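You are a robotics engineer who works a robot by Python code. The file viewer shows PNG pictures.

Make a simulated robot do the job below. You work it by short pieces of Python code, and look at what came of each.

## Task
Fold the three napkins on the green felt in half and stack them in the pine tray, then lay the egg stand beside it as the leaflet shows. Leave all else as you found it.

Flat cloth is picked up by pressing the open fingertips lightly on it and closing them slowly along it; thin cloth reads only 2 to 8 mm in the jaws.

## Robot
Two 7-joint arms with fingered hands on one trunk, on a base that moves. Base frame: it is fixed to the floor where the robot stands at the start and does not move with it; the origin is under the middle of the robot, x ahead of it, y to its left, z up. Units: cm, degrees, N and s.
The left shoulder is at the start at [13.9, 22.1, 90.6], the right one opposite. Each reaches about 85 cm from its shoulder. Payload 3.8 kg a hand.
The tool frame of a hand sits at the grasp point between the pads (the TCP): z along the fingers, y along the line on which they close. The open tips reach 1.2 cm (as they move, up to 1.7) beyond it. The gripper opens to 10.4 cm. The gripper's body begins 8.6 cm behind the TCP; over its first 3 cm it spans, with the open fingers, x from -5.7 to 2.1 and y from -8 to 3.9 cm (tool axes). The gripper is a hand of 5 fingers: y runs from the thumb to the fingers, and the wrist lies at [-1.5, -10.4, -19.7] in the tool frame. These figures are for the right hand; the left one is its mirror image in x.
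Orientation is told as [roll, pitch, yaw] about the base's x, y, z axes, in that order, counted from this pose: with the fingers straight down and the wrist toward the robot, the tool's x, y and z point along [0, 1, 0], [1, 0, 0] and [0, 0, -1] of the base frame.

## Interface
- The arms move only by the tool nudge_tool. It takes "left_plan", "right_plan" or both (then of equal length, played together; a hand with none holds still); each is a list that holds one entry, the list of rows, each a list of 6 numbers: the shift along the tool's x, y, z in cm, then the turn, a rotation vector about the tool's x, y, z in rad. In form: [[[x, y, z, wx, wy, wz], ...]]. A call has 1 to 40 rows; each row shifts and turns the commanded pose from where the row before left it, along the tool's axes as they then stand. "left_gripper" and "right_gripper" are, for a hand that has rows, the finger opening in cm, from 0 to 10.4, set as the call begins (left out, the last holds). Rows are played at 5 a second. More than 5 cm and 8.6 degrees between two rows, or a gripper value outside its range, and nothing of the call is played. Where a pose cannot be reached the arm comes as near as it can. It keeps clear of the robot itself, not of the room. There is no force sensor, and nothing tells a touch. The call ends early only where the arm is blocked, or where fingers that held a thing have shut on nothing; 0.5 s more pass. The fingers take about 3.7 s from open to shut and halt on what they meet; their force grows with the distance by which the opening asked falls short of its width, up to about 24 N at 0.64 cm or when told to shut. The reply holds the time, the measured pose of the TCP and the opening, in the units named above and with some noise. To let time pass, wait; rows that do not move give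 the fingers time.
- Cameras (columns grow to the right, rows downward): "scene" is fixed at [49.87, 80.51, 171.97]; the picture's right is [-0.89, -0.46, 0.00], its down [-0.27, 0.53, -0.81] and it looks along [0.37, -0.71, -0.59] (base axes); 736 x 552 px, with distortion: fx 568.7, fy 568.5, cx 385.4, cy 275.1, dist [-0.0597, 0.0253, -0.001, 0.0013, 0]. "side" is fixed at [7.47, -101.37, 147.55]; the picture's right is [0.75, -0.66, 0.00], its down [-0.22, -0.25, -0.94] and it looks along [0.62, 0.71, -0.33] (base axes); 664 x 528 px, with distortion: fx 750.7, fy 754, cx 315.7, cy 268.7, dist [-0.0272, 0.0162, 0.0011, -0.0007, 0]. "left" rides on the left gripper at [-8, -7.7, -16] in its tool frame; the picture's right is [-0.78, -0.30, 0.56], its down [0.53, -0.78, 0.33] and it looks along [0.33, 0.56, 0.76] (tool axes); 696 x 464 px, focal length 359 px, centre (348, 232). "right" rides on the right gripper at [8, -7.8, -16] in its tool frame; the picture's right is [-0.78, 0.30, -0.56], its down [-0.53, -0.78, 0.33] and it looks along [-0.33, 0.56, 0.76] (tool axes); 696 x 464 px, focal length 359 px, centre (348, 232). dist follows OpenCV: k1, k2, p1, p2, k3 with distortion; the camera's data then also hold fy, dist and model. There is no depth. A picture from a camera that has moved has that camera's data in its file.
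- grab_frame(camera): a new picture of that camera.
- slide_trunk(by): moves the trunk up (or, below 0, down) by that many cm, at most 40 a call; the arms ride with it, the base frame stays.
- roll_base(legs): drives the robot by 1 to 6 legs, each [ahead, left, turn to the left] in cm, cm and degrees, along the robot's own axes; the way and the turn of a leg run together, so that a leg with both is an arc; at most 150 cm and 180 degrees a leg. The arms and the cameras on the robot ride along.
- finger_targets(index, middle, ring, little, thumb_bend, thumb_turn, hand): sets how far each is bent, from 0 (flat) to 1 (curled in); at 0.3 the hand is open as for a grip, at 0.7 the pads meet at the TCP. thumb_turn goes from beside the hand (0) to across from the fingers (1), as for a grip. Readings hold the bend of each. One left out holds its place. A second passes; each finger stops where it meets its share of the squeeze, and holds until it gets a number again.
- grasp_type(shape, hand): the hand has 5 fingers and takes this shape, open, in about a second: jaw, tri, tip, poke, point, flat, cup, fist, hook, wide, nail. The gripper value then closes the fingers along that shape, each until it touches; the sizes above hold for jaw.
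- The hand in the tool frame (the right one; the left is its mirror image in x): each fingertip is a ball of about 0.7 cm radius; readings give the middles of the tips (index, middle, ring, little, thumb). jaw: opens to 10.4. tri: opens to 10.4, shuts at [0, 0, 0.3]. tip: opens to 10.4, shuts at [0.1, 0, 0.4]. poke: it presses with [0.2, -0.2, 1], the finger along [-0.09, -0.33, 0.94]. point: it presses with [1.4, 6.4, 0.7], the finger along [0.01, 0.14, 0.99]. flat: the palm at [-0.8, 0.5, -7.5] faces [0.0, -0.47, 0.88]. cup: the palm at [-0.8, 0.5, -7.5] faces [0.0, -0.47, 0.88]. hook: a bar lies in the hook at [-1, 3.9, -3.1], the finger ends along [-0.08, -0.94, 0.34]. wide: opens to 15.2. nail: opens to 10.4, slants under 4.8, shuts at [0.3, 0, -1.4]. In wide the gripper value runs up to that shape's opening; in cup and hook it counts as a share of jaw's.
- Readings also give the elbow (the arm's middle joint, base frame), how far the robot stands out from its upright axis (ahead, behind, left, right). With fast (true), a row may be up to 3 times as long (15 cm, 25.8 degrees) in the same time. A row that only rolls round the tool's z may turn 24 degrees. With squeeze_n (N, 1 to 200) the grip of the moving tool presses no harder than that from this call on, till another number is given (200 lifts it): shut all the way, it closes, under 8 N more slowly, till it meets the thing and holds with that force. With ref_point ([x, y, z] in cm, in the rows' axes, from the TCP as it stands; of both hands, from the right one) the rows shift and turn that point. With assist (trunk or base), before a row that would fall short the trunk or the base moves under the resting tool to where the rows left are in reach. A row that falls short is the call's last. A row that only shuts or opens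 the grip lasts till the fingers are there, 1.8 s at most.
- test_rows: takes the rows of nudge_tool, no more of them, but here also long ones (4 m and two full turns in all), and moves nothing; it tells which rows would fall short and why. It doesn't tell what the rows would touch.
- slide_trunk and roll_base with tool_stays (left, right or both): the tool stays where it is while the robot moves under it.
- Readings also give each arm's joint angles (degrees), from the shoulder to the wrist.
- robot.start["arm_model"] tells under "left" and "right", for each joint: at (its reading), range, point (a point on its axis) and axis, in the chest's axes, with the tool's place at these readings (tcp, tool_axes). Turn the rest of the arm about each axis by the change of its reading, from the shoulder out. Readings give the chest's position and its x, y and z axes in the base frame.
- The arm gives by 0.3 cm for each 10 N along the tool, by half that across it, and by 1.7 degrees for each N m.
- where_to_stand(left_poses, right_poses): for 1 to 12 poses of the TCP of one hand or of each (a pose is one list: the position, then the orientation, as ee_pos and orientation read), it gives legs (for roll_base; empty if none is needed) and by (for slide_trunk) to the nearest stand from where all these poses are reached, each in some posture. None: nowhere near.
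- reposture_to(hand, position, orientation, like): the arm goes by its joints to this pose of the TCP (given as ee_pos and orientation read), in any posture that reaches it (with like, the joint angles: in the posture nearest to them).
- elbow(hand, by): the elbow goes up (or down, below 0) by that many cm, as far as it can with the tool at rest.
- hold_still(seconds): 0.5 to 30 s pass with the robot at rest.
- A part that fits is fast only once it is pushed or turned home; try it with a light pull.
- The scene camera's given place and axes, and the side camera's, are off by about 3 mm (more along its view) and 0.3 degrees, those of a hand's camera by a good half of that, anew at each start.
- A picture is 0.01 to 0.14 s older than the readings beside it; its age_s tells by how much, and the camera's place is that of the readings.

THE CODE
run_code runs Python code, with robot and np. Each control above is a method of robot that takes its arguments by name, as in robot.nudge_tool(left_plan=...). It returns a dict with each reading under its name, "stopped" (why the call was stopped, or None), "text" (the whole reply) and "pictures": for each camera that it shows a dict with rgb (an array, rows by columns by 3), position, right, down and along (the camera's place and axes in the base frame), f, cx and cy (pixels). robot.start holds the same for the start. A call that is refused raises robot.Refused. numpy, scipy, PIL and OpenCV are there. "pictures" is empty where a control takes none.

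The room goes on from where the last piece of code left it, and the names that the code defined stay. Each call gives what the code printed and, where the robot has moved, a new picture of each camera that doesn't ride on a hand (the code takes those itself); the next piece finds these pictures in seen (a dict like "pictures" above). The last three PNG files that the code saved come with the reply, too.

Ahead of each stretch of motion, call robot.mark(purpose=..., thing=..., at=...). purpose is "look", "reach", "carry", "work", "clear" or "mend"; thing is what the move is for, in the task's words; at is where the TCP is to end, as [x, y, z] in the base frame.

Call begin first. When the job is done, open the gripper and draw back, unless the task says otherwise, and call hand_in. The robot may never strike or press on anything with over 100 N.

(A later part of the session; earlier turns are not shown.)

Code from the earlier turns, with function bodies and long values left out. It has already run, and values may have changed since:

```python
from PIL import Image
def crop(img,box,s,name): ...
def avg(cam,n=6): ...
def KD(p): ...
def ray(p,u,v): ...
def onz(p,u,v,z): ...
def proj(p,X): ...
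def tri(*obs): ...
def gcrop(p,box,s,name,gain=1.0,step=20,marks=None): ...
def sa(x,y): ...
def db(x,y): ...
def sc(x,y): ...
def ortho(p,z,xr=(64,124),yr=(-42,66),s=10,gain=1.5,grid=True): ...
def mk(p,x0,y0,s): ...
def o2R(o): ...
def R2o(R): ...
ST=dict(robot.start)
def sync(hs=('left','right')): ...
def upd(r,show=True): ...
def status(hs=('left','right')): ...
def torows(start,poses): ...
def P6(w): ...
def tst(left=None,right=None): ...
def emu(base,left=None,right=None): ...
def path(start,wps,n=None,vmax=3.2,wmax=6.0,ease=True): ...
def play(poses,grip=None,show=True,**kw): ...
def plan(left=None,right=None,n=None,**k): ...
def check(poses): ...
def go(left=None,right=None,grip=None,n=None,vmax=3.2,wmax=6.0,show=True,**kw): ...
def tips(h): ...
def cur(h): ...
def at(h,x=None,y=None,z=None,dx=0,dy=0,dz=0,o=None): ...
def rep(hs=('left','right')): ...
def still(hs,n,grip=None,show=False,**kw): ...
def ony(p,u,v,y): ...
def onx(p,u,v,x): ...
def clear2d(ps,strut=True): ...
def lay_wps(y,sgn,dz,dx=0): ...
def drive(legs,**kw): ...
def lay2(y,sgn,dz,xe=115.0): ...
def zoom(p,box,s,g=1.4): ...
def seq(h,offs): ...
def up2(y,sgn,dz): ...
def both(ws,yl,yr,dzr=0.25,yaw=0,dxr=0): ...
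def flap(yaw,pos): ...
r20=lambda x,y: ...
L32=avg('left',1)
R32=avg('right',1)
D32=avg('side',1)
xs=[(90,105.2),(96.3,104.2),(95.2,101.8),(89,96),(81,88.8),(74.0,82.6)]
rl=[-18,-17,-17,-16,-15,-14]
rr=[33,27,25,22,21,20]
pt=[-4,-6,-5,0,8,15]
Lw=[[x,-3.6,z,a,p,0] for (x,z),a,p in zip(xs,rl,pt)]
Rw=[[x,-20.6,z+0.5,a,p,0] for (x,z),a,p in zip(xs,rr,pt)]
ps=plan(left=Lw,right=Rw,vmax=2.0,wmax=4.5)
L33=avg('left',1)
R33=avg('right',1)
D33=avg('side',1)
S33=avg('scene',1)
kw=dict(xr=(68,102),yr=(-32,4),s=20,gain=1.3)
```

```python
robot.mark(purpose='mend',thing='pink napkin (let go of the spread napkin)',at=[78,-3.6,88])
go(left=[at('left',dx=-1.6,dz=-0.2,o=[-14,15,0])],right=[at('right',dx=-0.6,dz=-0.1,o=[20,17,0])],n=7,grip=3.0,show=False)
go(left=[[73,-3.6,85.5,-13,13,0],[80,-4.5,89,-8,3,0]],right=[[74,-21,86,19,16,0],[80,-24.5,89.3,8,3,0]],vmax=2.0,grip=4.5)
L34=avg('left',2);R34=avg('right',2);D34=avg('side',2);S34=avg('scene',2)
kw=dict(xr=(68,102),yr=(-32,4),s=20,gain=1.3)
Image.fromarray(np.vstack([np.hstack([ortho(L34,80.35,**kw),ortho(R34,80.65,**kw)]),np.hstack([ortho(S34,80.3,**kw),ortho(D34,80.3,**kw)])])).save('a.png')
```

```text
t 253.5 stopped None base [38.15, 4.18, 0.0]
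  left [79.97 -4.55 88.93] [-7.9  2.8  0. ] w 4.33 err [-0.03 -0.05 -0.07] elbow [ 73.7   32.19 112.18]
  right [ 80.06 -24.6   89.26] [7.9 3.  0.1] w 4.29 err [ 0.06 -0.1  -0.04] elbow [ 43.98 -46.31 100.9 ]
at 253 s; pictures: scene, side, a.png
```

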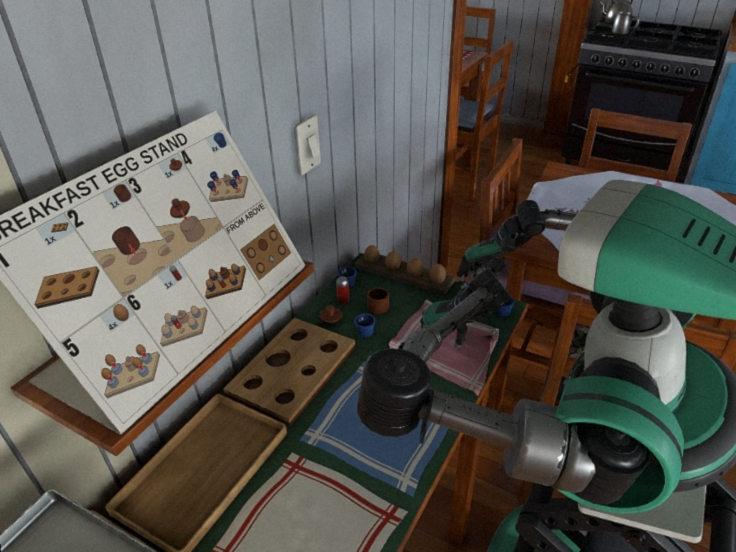

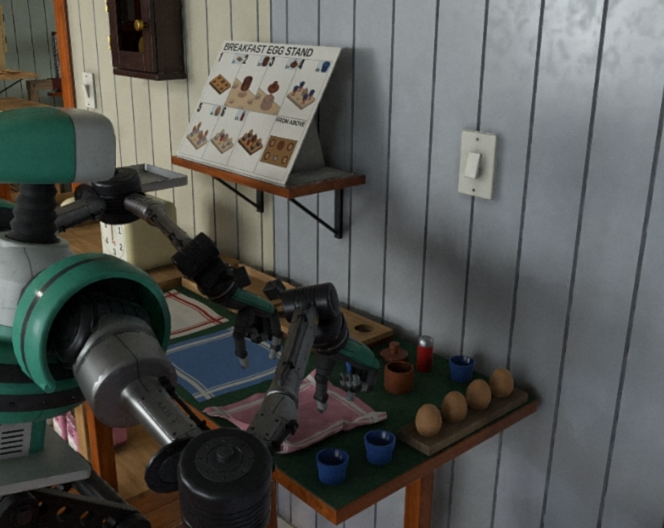

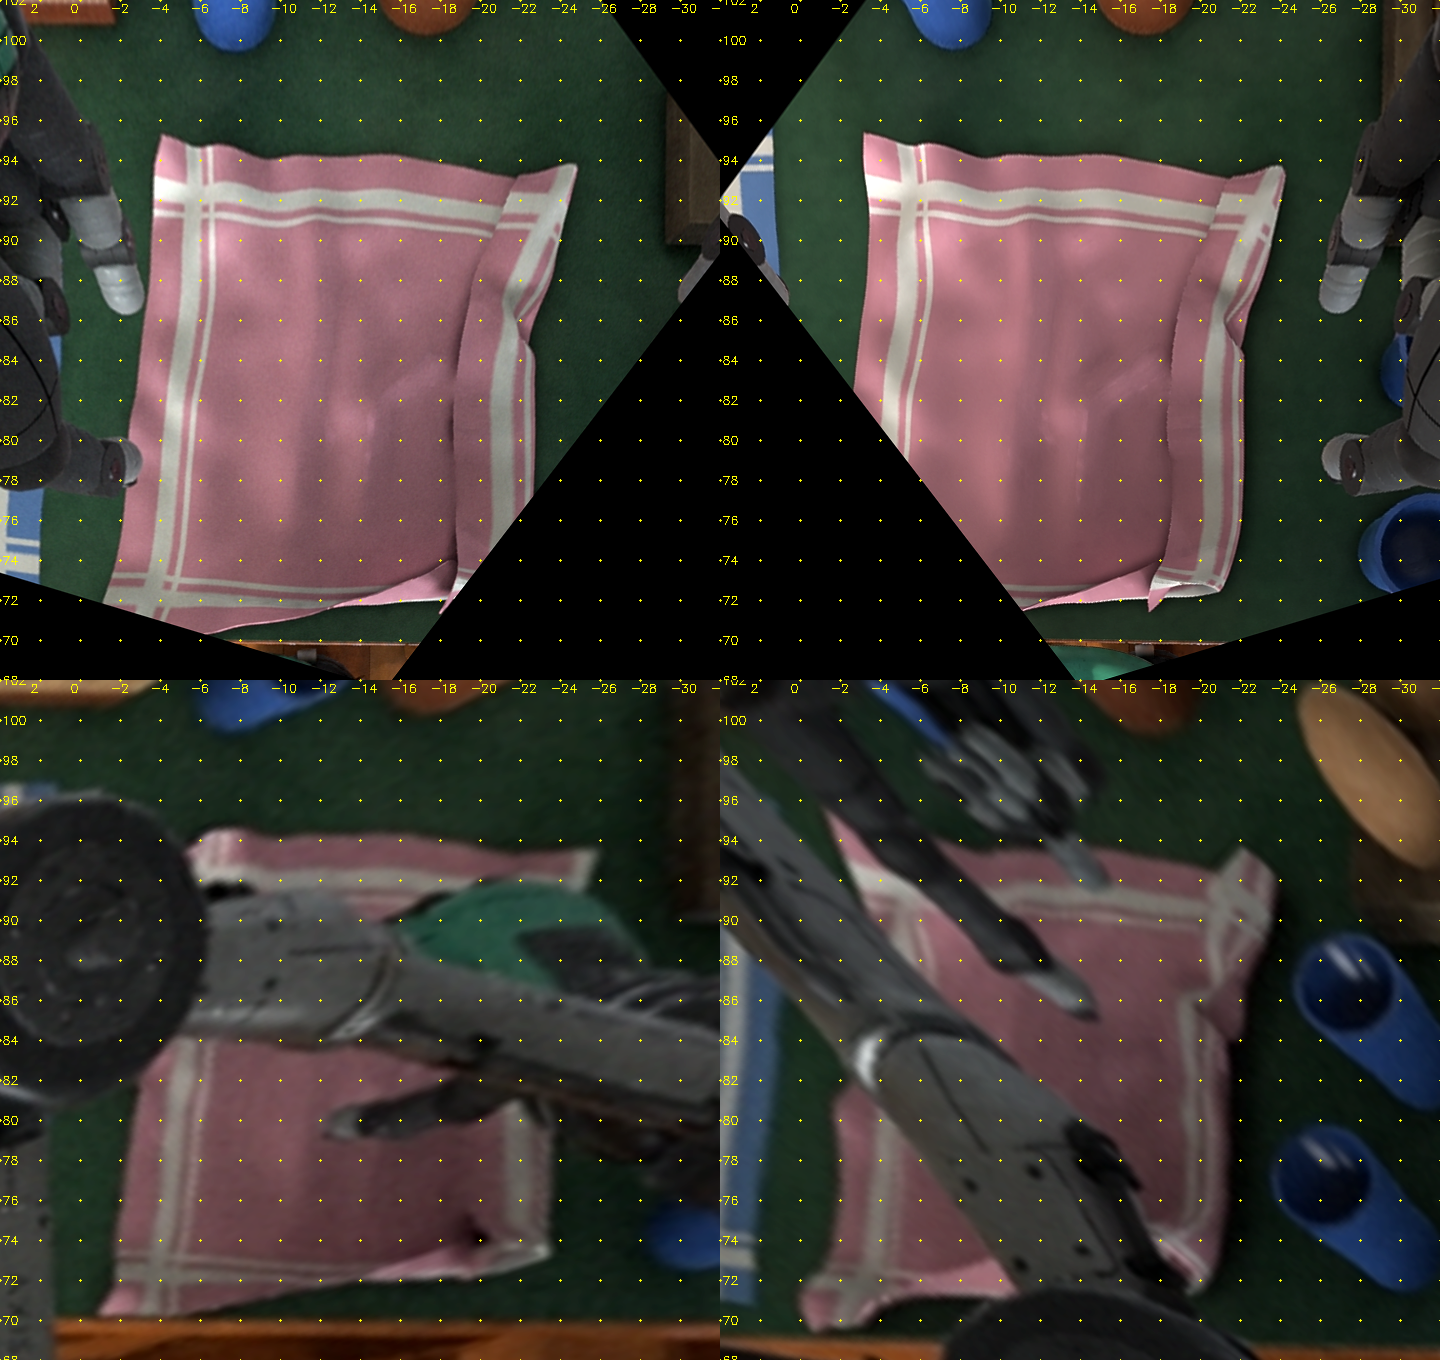

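```python
robot.mark(purpose='mend',thing='pink napkin (smooth the turned-over strip)',at=[81.8,-26.4,81.8])
go(left=[[82.2,-5.2,83.5,-8,0,-3],[82.2,-5.2,81.3,-8,0,-3]],right=[[81.8,-19.2,84,8,0,0],[81.8,-19.1,81.7,8,0,0]],grip={'left':3.2,'right':7.5},n=10,show=False);rep()
R35=avg('right',1)
Image.fromarray(R35['rgb']).save('a.png')
```

```text
l cmdz 81.30 err [ 0.   -0.07  0.05] oerr [ 0.2 -0.1  0.1] w 3.34 [-0.01  2.32  0.42  0.74 -0.41 -4.66  0.   -2.47  0.3 ]
r cmdz 81.70 err [ 0.04  0.   -0.02] oerr [0.1 0.1 0.2] w 7.6 [ 0.01  4.53  0.29 -0.85 -0.35 -4.76  0.02 -4.51  0.29]
at 256 s; pictures: scene, side, a.png
```

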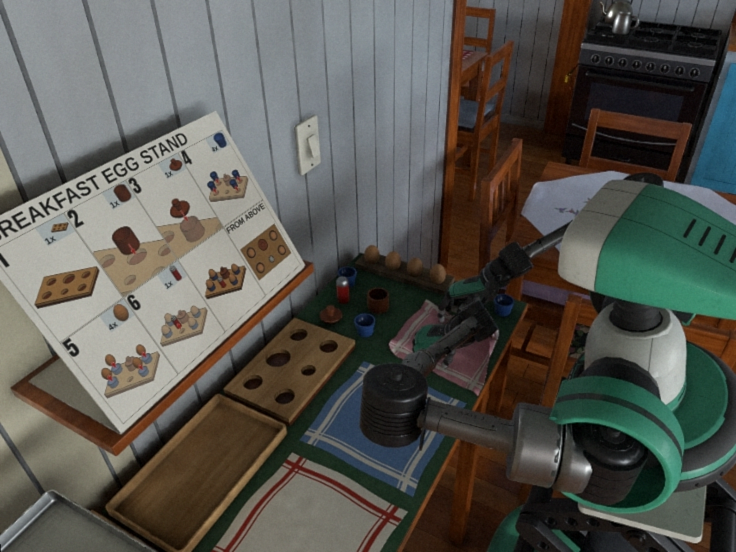

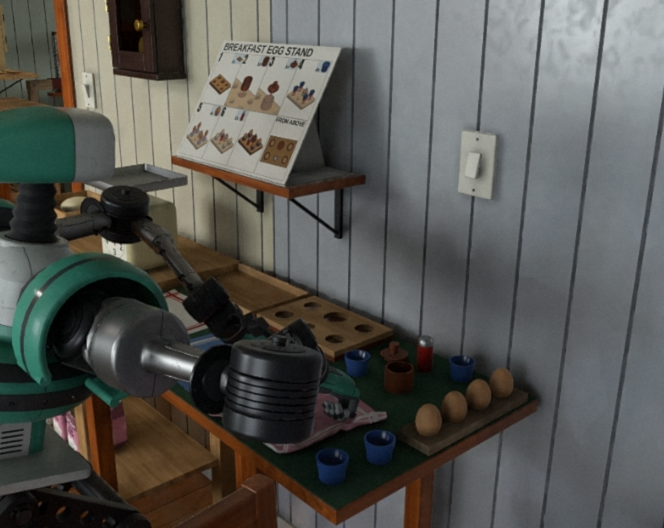

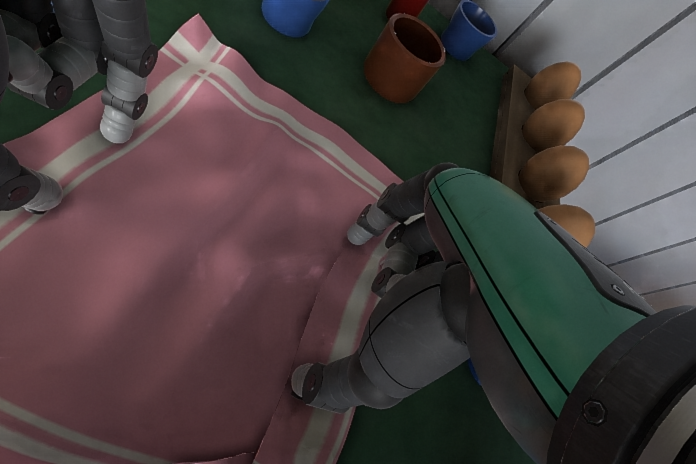

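```python
status()
pR=avg('right',3); pL=avg('left',3); pS=avg('scene',3); pD=avg('side',3)
from PIL import Image
Image.fromarray(np.clip(pR['rgb'],0,255).astype(np.uint8)).save('r.png')
Image.fromarray(np.clip(pL['rgb'],0,255).astype(np.uint8)).save('l.png')
Image.fromarray(np.clip(pD['rgb'],0,255).astype(np.uint8)).save('d.png')
```

```text
t 255.7 stopped None base [38.15, 4.18, 0.0]
  left [82.2  -5.27 81.35] [-7.8 -0.1 -2.9] w 3.34 err [ 0.   -0.07  0.05] elbow [ 74.22  31.29 108.5 ]
  right [ 81.84 -19.1   81.68] [8.1 0.1 0.2] w 7.6 err [ 0.04  0.   -0.02] elbow [ 50.   -46.7  110.19]
at 256 s; pictures: r.png, l.png, d.png
```

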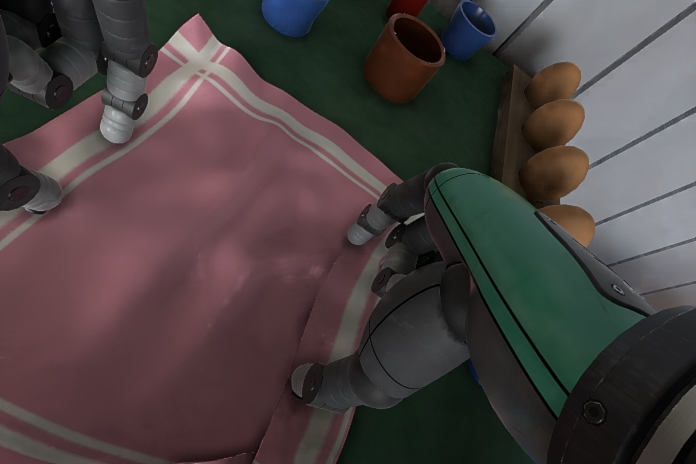

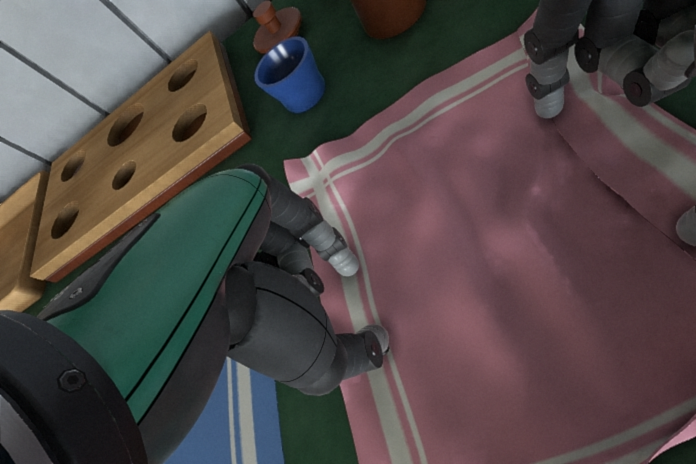

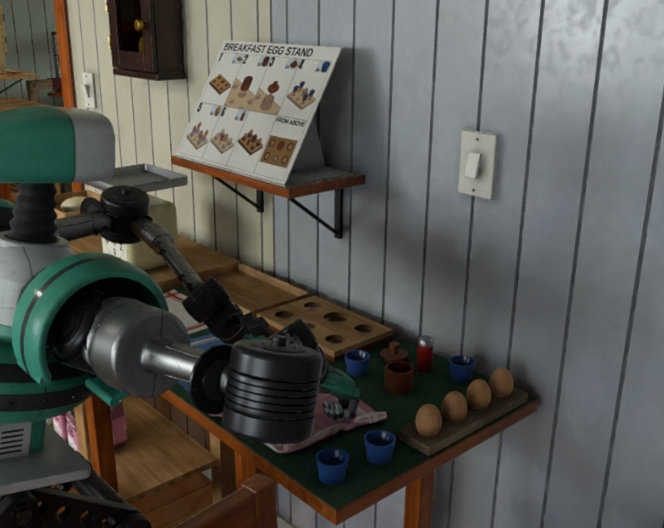

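```python
print(np.round(tips('right'),2)); print(np.round(tips('left'),2))
print(ST['right_fingertips'])
print({k:v for k,v in ST.items() if k not in('pictures','text')})
gcrop(pS,(380,150,620,330),4,'s.png',1.4,20)
gcrop(pD,(240,330,480,500),4,'d.png',1.6,20)
```

```text
[[ 86.37 -19.03  81.39]
 [ 81.5  -20.61  86.27]
 [ 81.08 -22.4   86.82]
 [ 81.12 -23.53  87.23]
 [ 77.33 -19.06  81.4 ]]
[[84.51 -5.45 80.94]
 [81.85 -3.89 85.87]
 [81.65 -1.91 86.42]
 [81.69 -0.76 86.9 ]
 [79.73 -5.19 81.05]]
[[0.01, 4.53, 0.29], [-0.85, -0.35, -4.76], [-2.54, -0.78, -5.55], [-3.6, -0.75, -6.12], [0.02, -4.51, 0.29]]
{'stopped': None, 'time_s': 255.7, 'left_ee_pos': [82.2, -5.27, 81.35], 'left_orientation': [-7.8, -0.1, -2.9], 'left_width': 3.34, 'left_shape': 'tip', 'left_bend': [0.58, 0.93, 0.95, 0.96, 0.57, 1.0], 'left_fingertips': [[-0.01, 2.32, 0.42], [0.74, -0.41, -4.66], [2.61, -0.71, -5.48], [3.68, -0.73, -6.11], [0.0, -2.47, 0.3]], 'left_joint angles': [105.2, 15.5, -104.3, 114.4, 47.7, -77.1, 108.1], 'left_elbow': [74.22, 31.29, 108.5], 'right_ee_pos': [81.84, -19.1, 81.68], 'right_orientation': [8.1, 0.1, 0.2], 'right_width': 7.6, 'right_shape': 'tip', 'right_bend': [0.4, 0.93, 0.95, 0.96, 0.42, 1.0], 'right_fingertips': [[0.01, 4.53, 0.29], [-0.85, -0.35, -4.76], [-2.54, -0.78, -5.55], [-3.6, -0.75, -6.12], [0.02, -4.51, 0.29]], 'right_joint angles': [-22.2, 97.4, 18.6, 138.3, 49.2, -49.4, 71.1], 'right_elbow': [50.0, -46.7, 110.19], 'trunk travel left (down, up)': [-16.4, 29.2], 'robot x, y, heading': [38.15, 4.18, 0.0], 'stands out': [50.0, 37.0, 33.0, 58.0], 'chest position': [41.26, 4.3, 108.82], 'chest axes': [[0.9754, -0.0028, -0.2203], [0.0028, 1.0, -0.0001], [0.2203, -0.0006, 0.9754]], 'arm_model': {'left': {'at': [143.85, 34.91, -78.42, 99.68, 82.28, -96.75, 63.61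], 'range': [[-66.0, 170.0], [-23.0, 147.0], [-147.0, 147.0], [2.0, 144.0], [-164.0, 164.0], [-115.0, 115.0], [-172.0, 172.0]], 'point': [[3.96, 15.21, 0.01], [3.96, 22.11, 0.01], [8.19, 27.13, 5.81], [18.57, 36.45, 21.04], [20.96, 28.4, 28.0], [22.84, 8.59, 38.07], [27.81, 8.59, 35.71]], 'axis': [[0.0, -1.0, 0.0], [-0.8077, 0.0, 0.5896], [-0.4835, -0.5723, -0.6624], [0.859, -0.1647, -0.4847], [-0.0846, 0.8882, -0.4517], [-0.3849, -0.4473, -0.8074], [-0.9028, 0.0005, 0.4301]], 'slides': [False, False, False, False, False, False, False], 'tcp': [41.22, 7.07, 25.41], 'tool_axes': [[-0.0009, 1.0, -0.0029], [0.8868, 0.0021, 0.4622], [0.4622, -0.0022, -0.8868]]}, 'right': {'at': [58.72, 116.4, 19.39, 119.47, 118.97, -87.11, 34.63], 'range': [[-66.0, 170.0], [-23.0, 147.0], [-147.0, 147.0], [2.0, 144.0], [-164.0, 164.0], [-115.0, 115.0], [-172.0, 172.0]], 'point': [[3.96, -15.2, 0.01], [3.96, -22.11, 0.01], [0.63, -29.95, 2.03], [-6.45, -47.82, 9.59], [-2.97, -43.94, 19.17], [5.77, -31.25, 35.29], [10.75, -31.22, 32.96]], 'axis': [[0.0, -1.0, 0.0], [-0.5189, 0.0, -0.8548], [-0.3801, -0.8957, 0.2308], [-0.8945, 0.4195, 0.1547], [0.3919, 0.5692, 0.7228], [0.2451, -0.8218, 0.5143], [0.9054, 0.0043, -0.4246]], 'slides': [False, False, False, False, False, False, False], 'tcp': [24.22, -29.66, 22.74], 'tool_axes': [[-0.0046, 1.0, 0.0002], [0.884, 0.004, 0.4675], [0.4675, 0.0023, -0.884]]}}, "left joints allow a turn about the tool's z of": [60.0, -90.0], "right joints allow a turn about the tool's z of": [120.0, -220.0]}
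at 256 s; pictures: s.png, d.png
```

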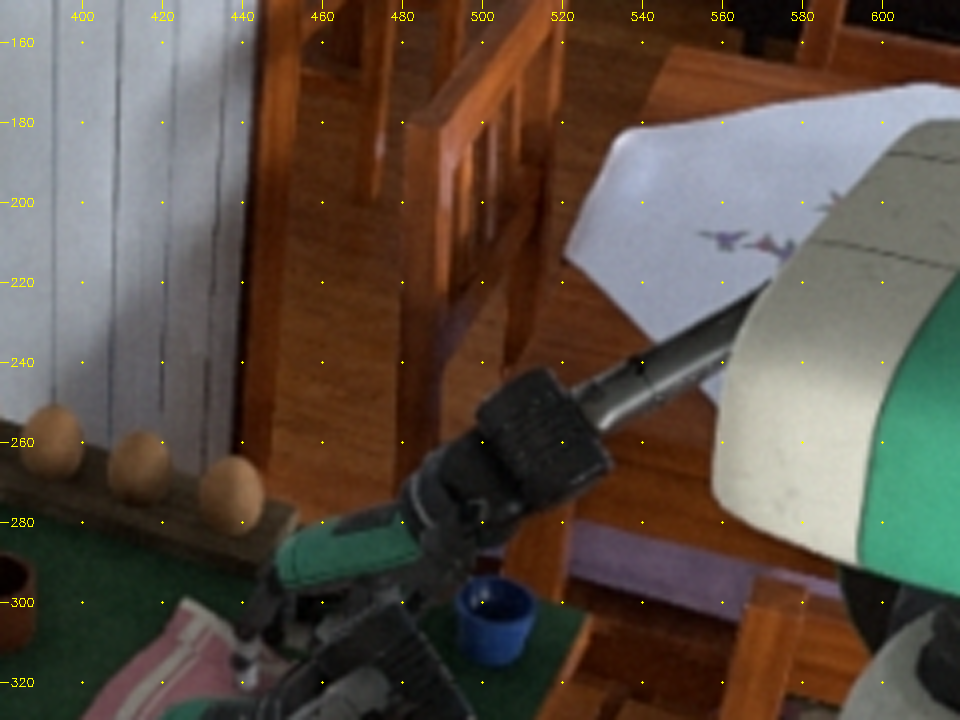

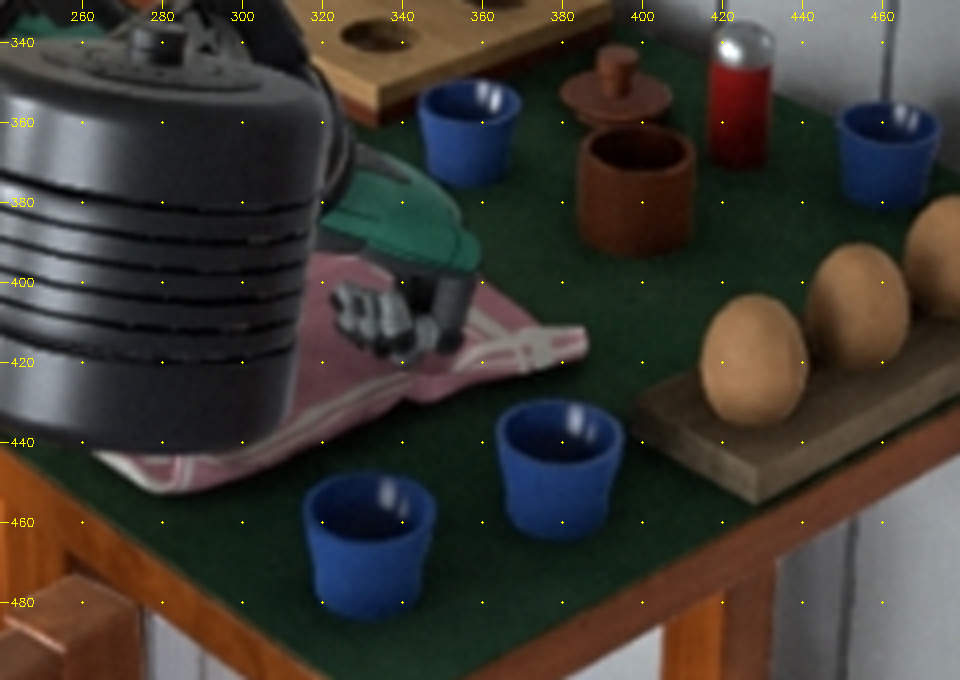

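```python
robot.mark(purpose='mend',thing='pink napkin: smooth the turned-over strip',at=[81.8,-25.0,81.6])
r=go(left=[at('left',dz=-0.2)],right=[at('right',dz=-0.2)],n=2,show=False); rep()
```

```text
l cmdz 81.10 err [ 0.02 -0.06  0.26] oerr [ 0.2 -0.3  0.1] w 3.31 [-0.01  2.23  0.38  0.74 -0.41 -4.66  0.   -2.47  0.3 ]
r cmdz 81.50 err [-0.02  0.02  0.09] oerr [ 0.1 -0.1  0.2] w 7.3 [ 0.08  4.35  0.42 -0.85 -0.35 -4.76  0.02 -4.51  0.29]
at 257 s; pictures: scene, side
```

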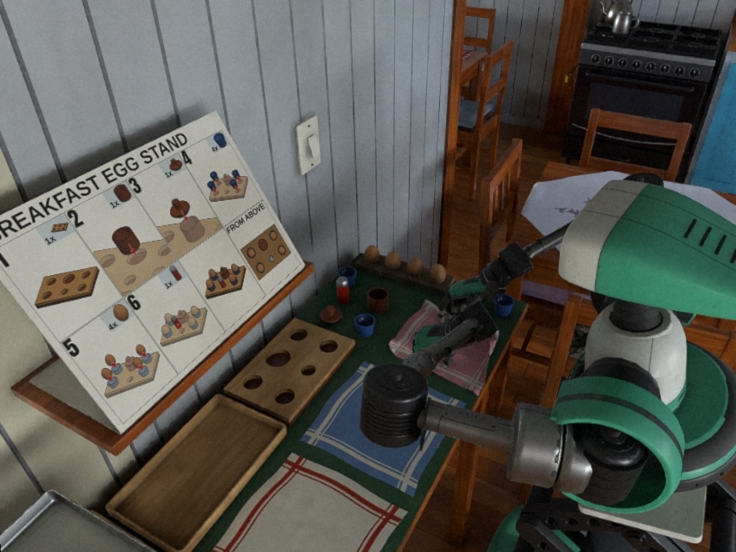

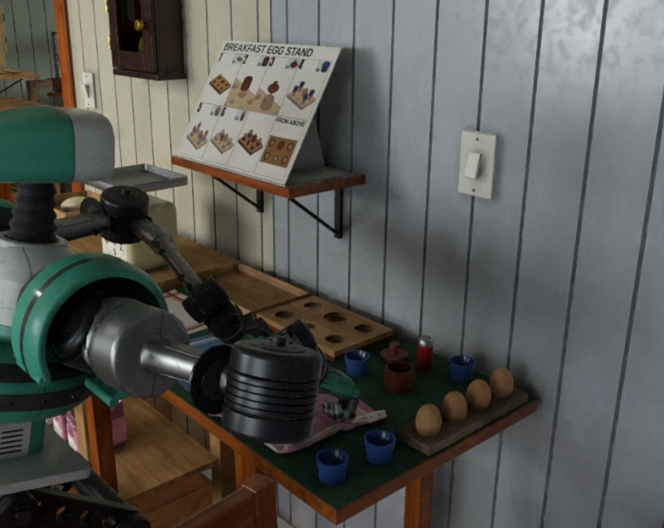

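```python
r=go(right=[at('right',y=-23.2,dz=-0.02)],n=5,show=False); rep()
pR=avg('right',2); pL=avg('left',2); pD=avg('side',3)
Image.fromarray(zoom(pR,(0,0,696,464),1.4)).save('r.png')
Image.fromarray(zoom(pL,(0,0,696,464),1.4)).save('l.png')
gcrop(pD,(240,330,480,500),4,'d.png',1.6,20)
```

```text
l cmdz 81.10 err [-0.01 -0.11  0.3 ] oerr [0.  0.1 0. ] w 3.12 [-0.03  2.45  0.29  0.74 -0.41 -4.66  0.   -2.47  0.3 ]
r cmdz 81.48 err [0.03 0.01 0.11] oerr [ 0.2 -0.2  0.1] w 7.14 [ 0.    4.49  0.26 -0.85 -0.35 -4.76  0.08 -4.45  0.29]
at 258 s; pictures: scene, side, r.png, l.png, d.png
```

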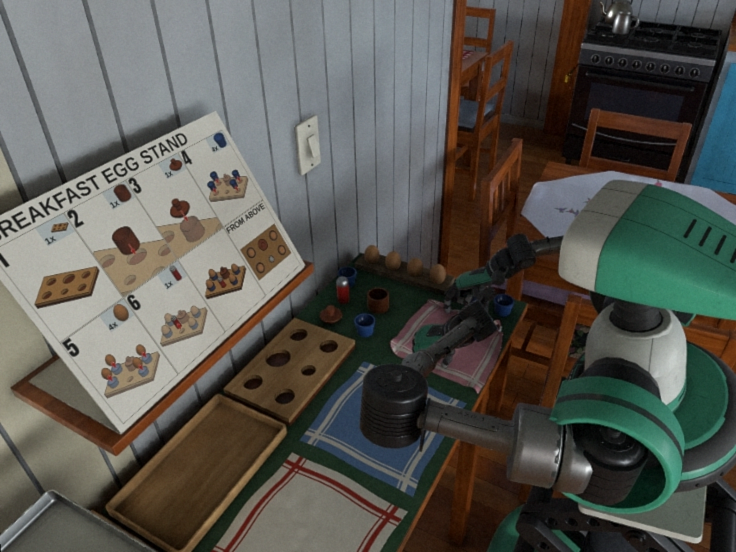

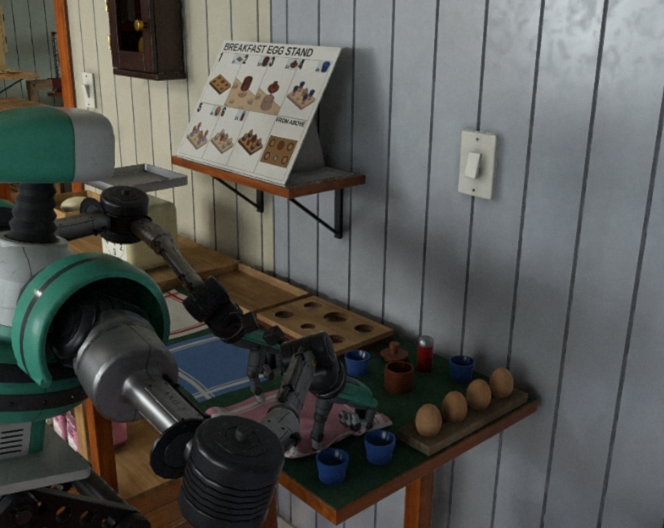

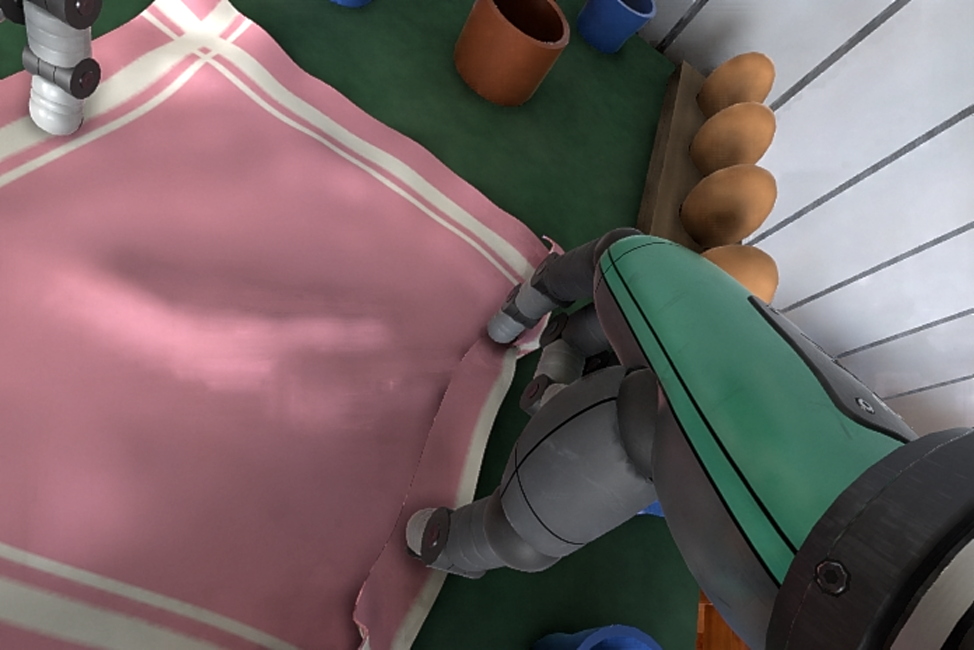

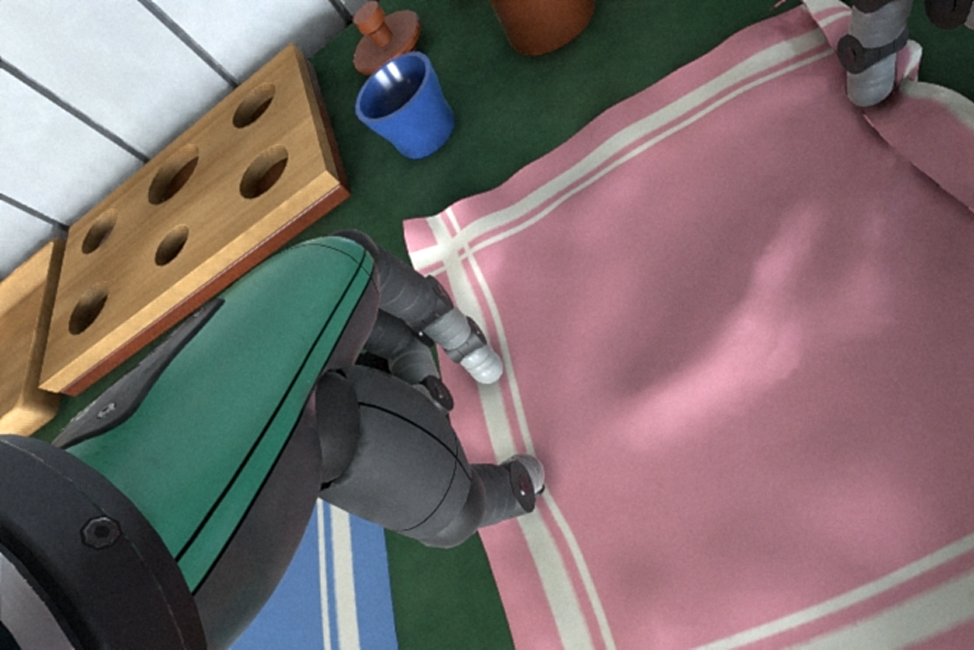

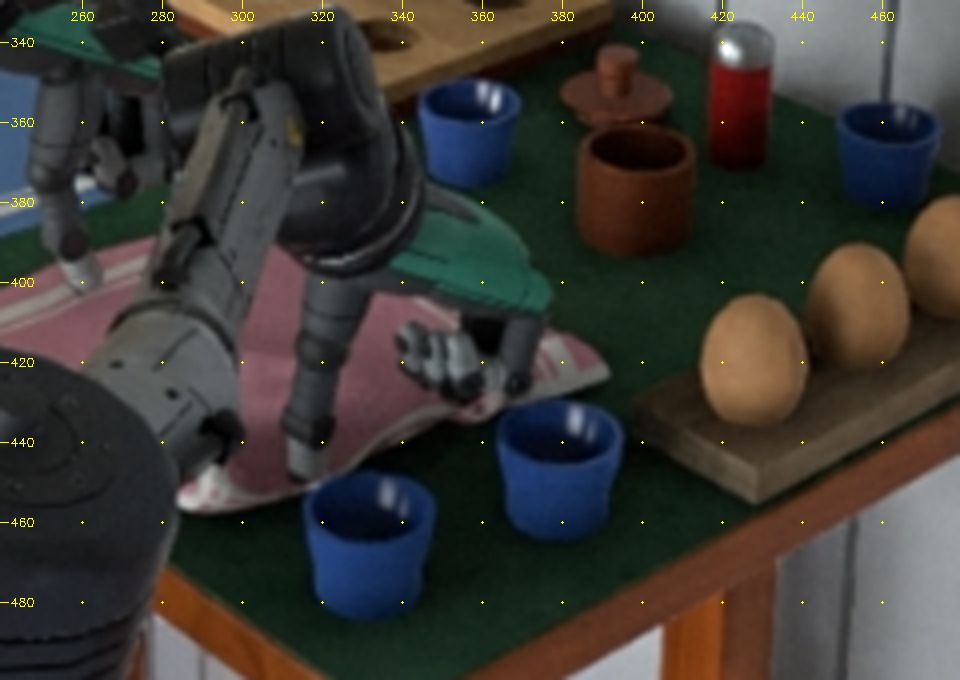

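```python
status()
Image.fromarray(ortho(pR,80.3,(66,100),(-34,2),24,1.4)).save('o.png')
Image.fromarray(ortho(pL,80.3,(66,100),(-34,2),24,1.4)).save('o2.png')
```

```text
t 258.3 stopped None base [38.16, 4.17, 0.0]
  left [82.19 -5.31 81.4 ] [-8.   0.1 -3. ] w 3.12 err [-0.01 -0.11  0.3 ] elbow [ 74.21  31.39 108.41]
  right [ 81.83 -23.19  81.59] [ 8.2 -0.2  0.1] w 7.14 err [0.03 0.01 0.11] elbow [ 44.58 -46.6  102.3 ]
at 258 s; pictures: o.png, o2.png
```

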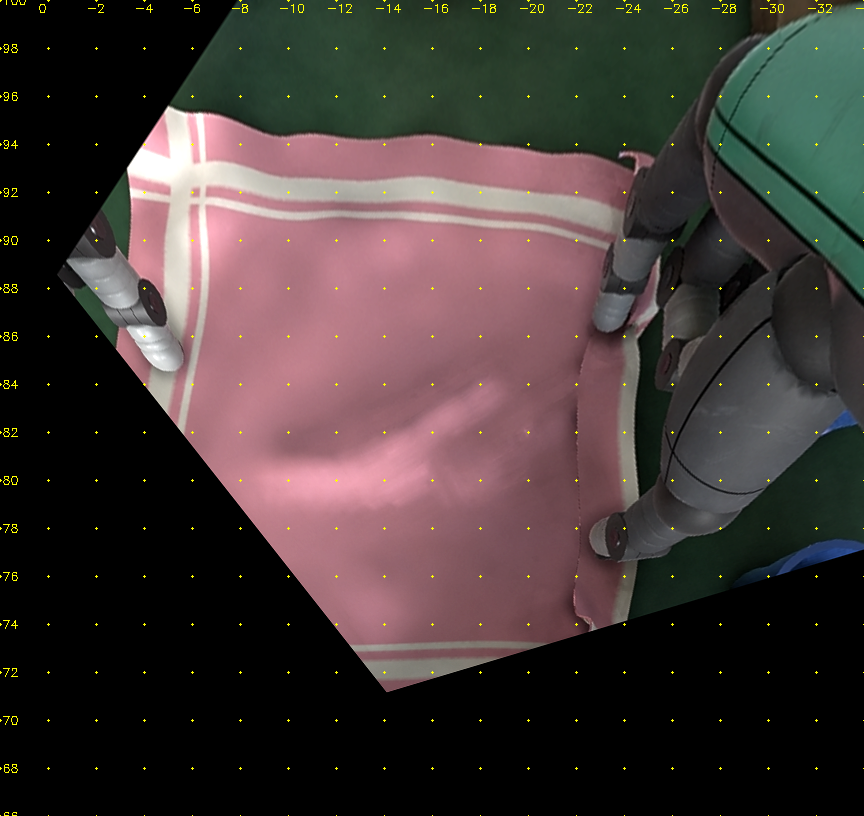

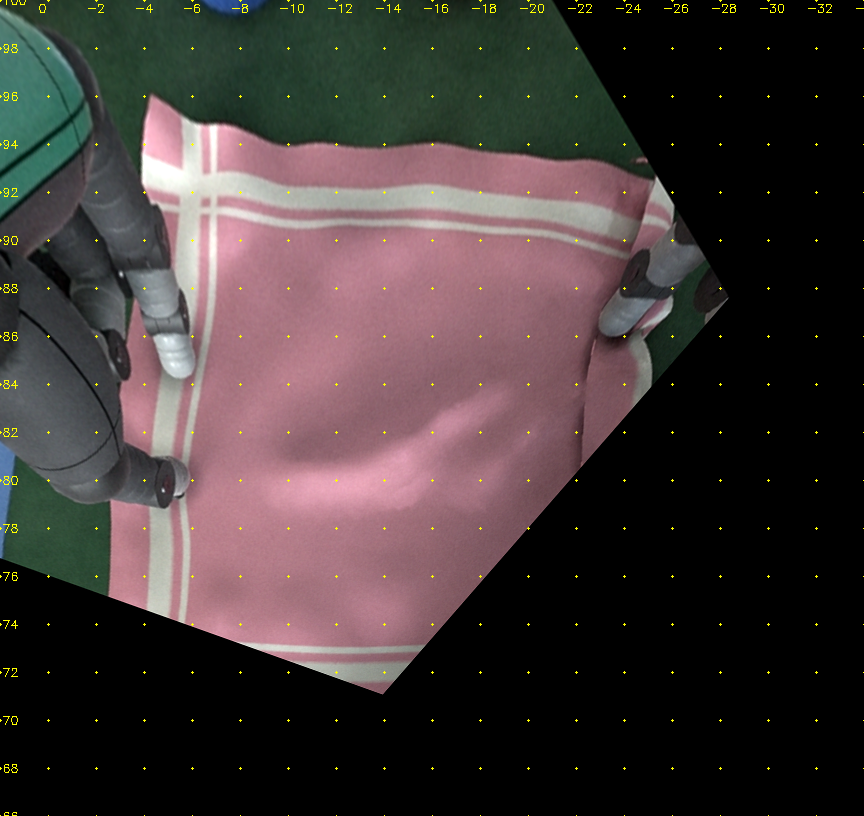

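```python
r=go(right=[at('right',y=-26.4,dz=-0.03)],n=5,show=False); rep(); status()
pR=avg('right',2); pL=avg('left',2); pD=avg('side',3)
Image.fromarray(zoom(pR,(0,0,696,464),1.4)).save('r.png')
Image.fromarray(ortho(pR,80.3,(66,100),(-34,2),24,1.4)).save('o.png')
gcrop(pD,(240,330,480,500),4,'d.png',1.6,20)
```

```text
l cmdz 81.10 err [ 0.08 -0.14  0.29] oerr [-0.2 -0.4  0. ] w 3.08 [-0.04  2.28  0.49  0.74 -0.41 -4.66  0.   -2.47  0.3 ]
r cmdz 81.45 err [0.05 0.05 0.19] oerr [-0.1 -0.4  0.2] w 7.11 [-0.09  4.43  0.24 -0.85 -0.35 -4.76  0.08 -4.47  0.3 ]
t 259.9 stopped None base [38.16, 4.18, 0.0]
  left [82.28 -5.34 81.39] [-8.2 -0.4 -3. ] w 3.08 err [ 0.08 -0.14  0.29] elbow [ 74.21  31.39 108.41]
  right [ 81.85 -26.35  81.64] [ 7.9 -0.4  0.2] w 7.11 err [0.05 0.05 0.19] elbow [ 42.21 -45.8   99.7 ]
at 260 s; pictures: scene, side, r.png, o.png, d.png
```

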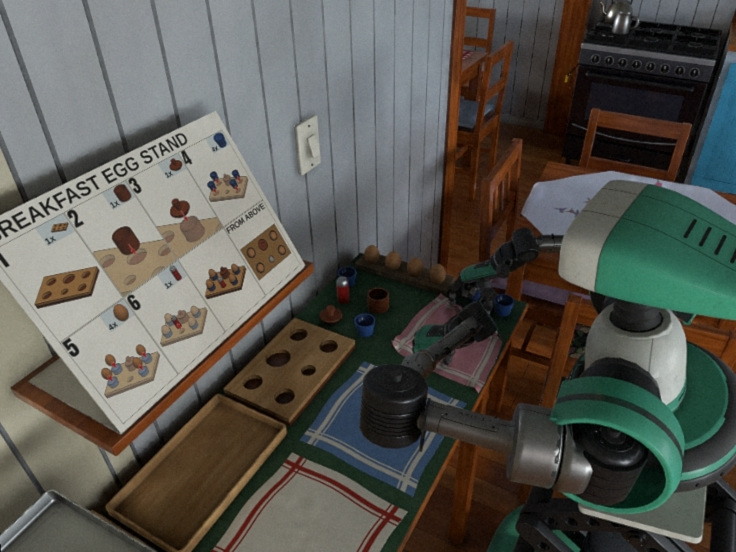

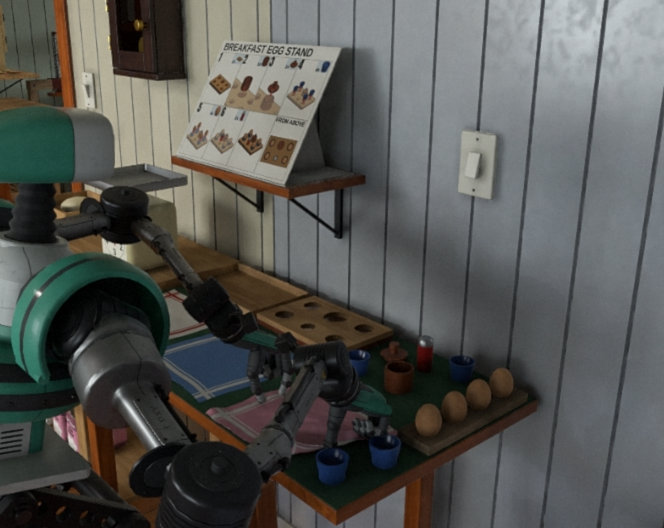

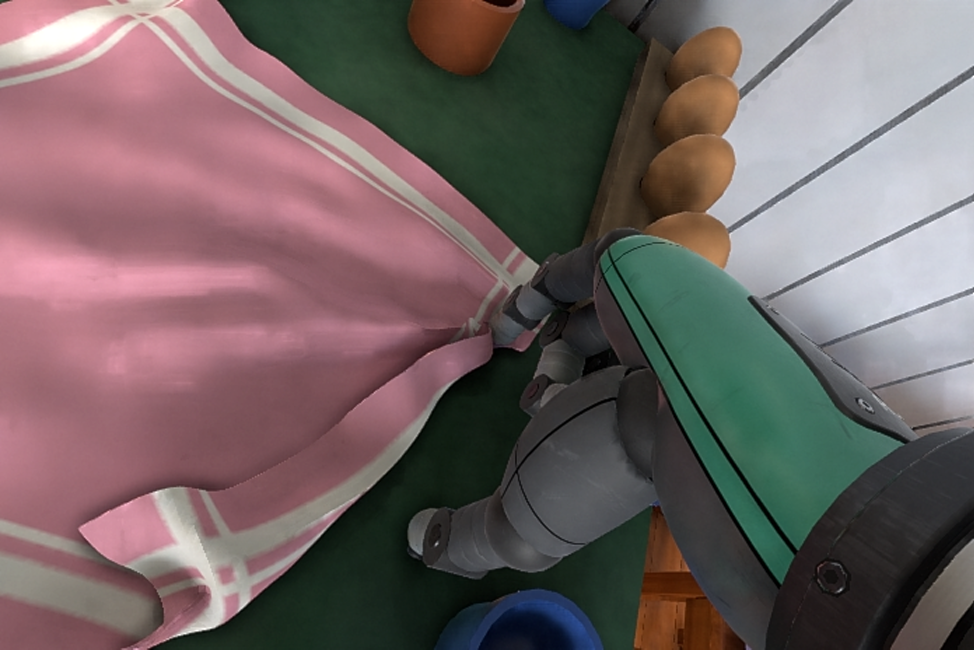

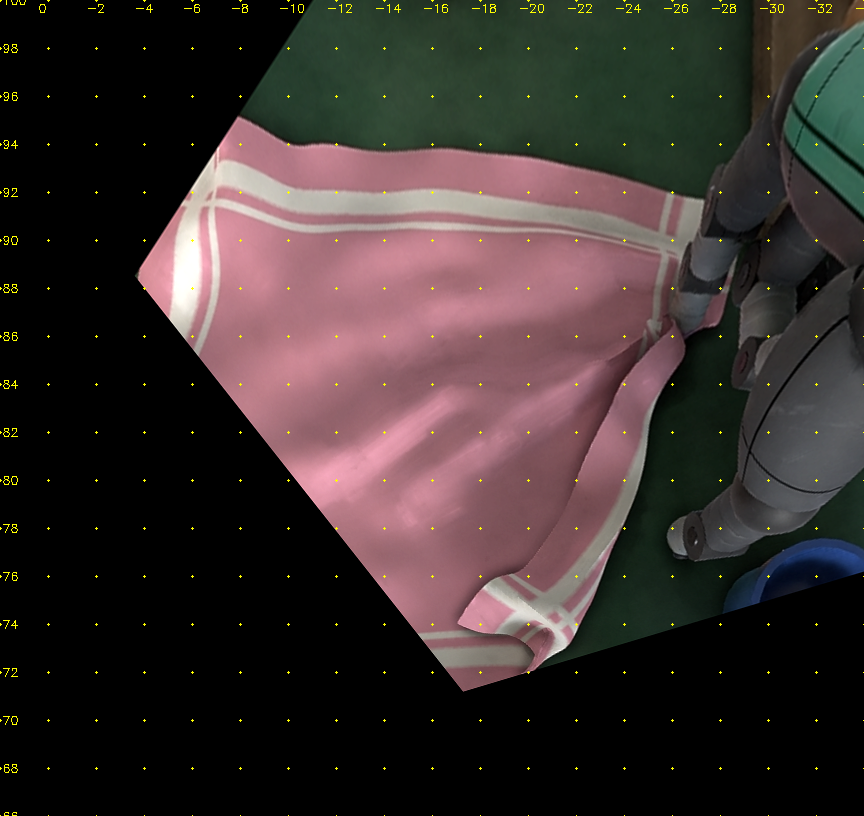

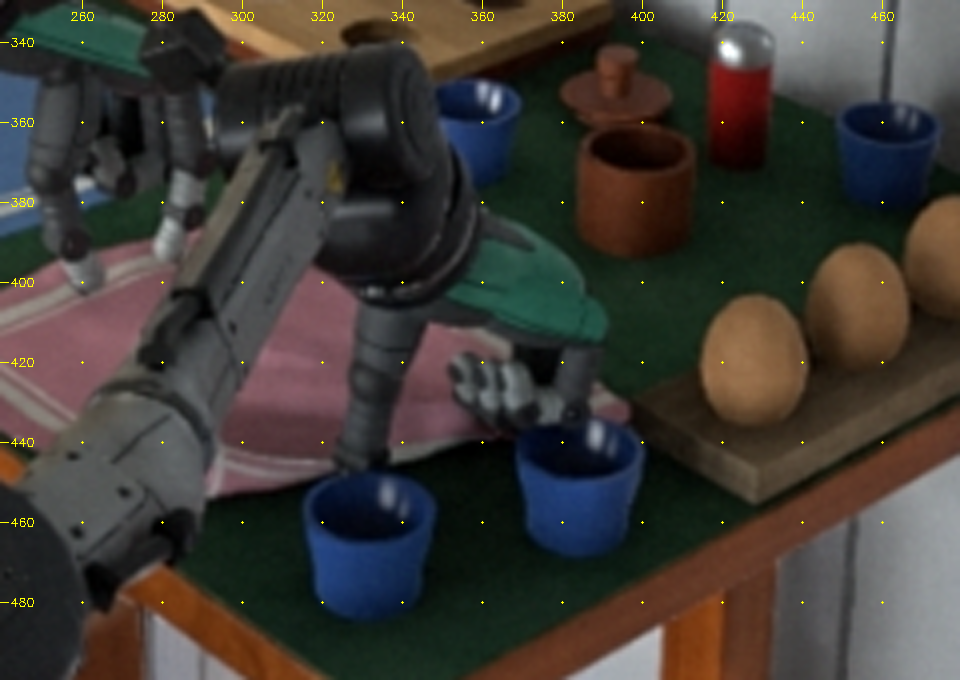

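```python
robot.mark(purpose='mend',thing='pink napkin: turn the near corner back out',at=[80.3,-15.0,82.6])
ws=[[81.8,-25.7,82.2,8,0,0],[81.3,-23,84.6,10,0,0],[80.5,-17.5,84.8,17,0,0],[80.3,-15.0,83.0,21,0,0]]
ps=plan(None,ws,None,vmax=2.2,wmax=5); print(check(ps))
r=play(ps,{'right':10.4},False); rep(); status()
pR=avg('right',2); pL=avg('left',2); pD=avg('side',3); pS=avg('scene',3)
Image.fromarray(zoom(pR,(0,0,696,464),1.4)).save('r.png')
Image.fromarray(ortho(pR,80.3,(66,100),(-34,2),24,1.4)).save('o.png')
gcrop(pD,(200,330,440,500),4,'d.png',1.6,20)
print(np.round(tips('right'),2))
```

```text
True
l cmdz 81.10 err [ 0.   -0.11  0.28] oerr [-0.1 -0.1  0.1] w 3.19 [-0.04  2.28  0.49  0.74 -0.41 -4.66  0.   -2.47  0.3 ]
r cmdz 83.00 err [-0.04 -0.04 -0.05] oerr [ 0.1 -0.1  0.1] w 9.65 [-0.04  5.88  0.28 -0.85 -0.35 -4.76 -0.03 -6.06  0.1 ]
t 262.7 stopped None base [38.15, 4.18, 0.0]
  left [82.2  -5.31 81.38] [-8.1 -0.1 -2.9] w 3.19 err [ 0.   -0.11  0.28] elbow [ 74.21  31.39 108.41]
  right [ 80.26 -15.04  82.95] [21.1 -0.1  0.1] w 9.65 err [-0.04 -0.04 -0.05] elbow [ 47.41 -46.99 106.39]
[[ 86.14 -14.97  82.68]
 [ 79.91 -17.55  87.08]
 [ 79.48 -19.41  87.21]
 [ 79.51 -20.6   87.36]
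 [ 74.2  -15.04  82.84]]
at 268 s; pictures: scene, side, r.png, o.png, d.png
```

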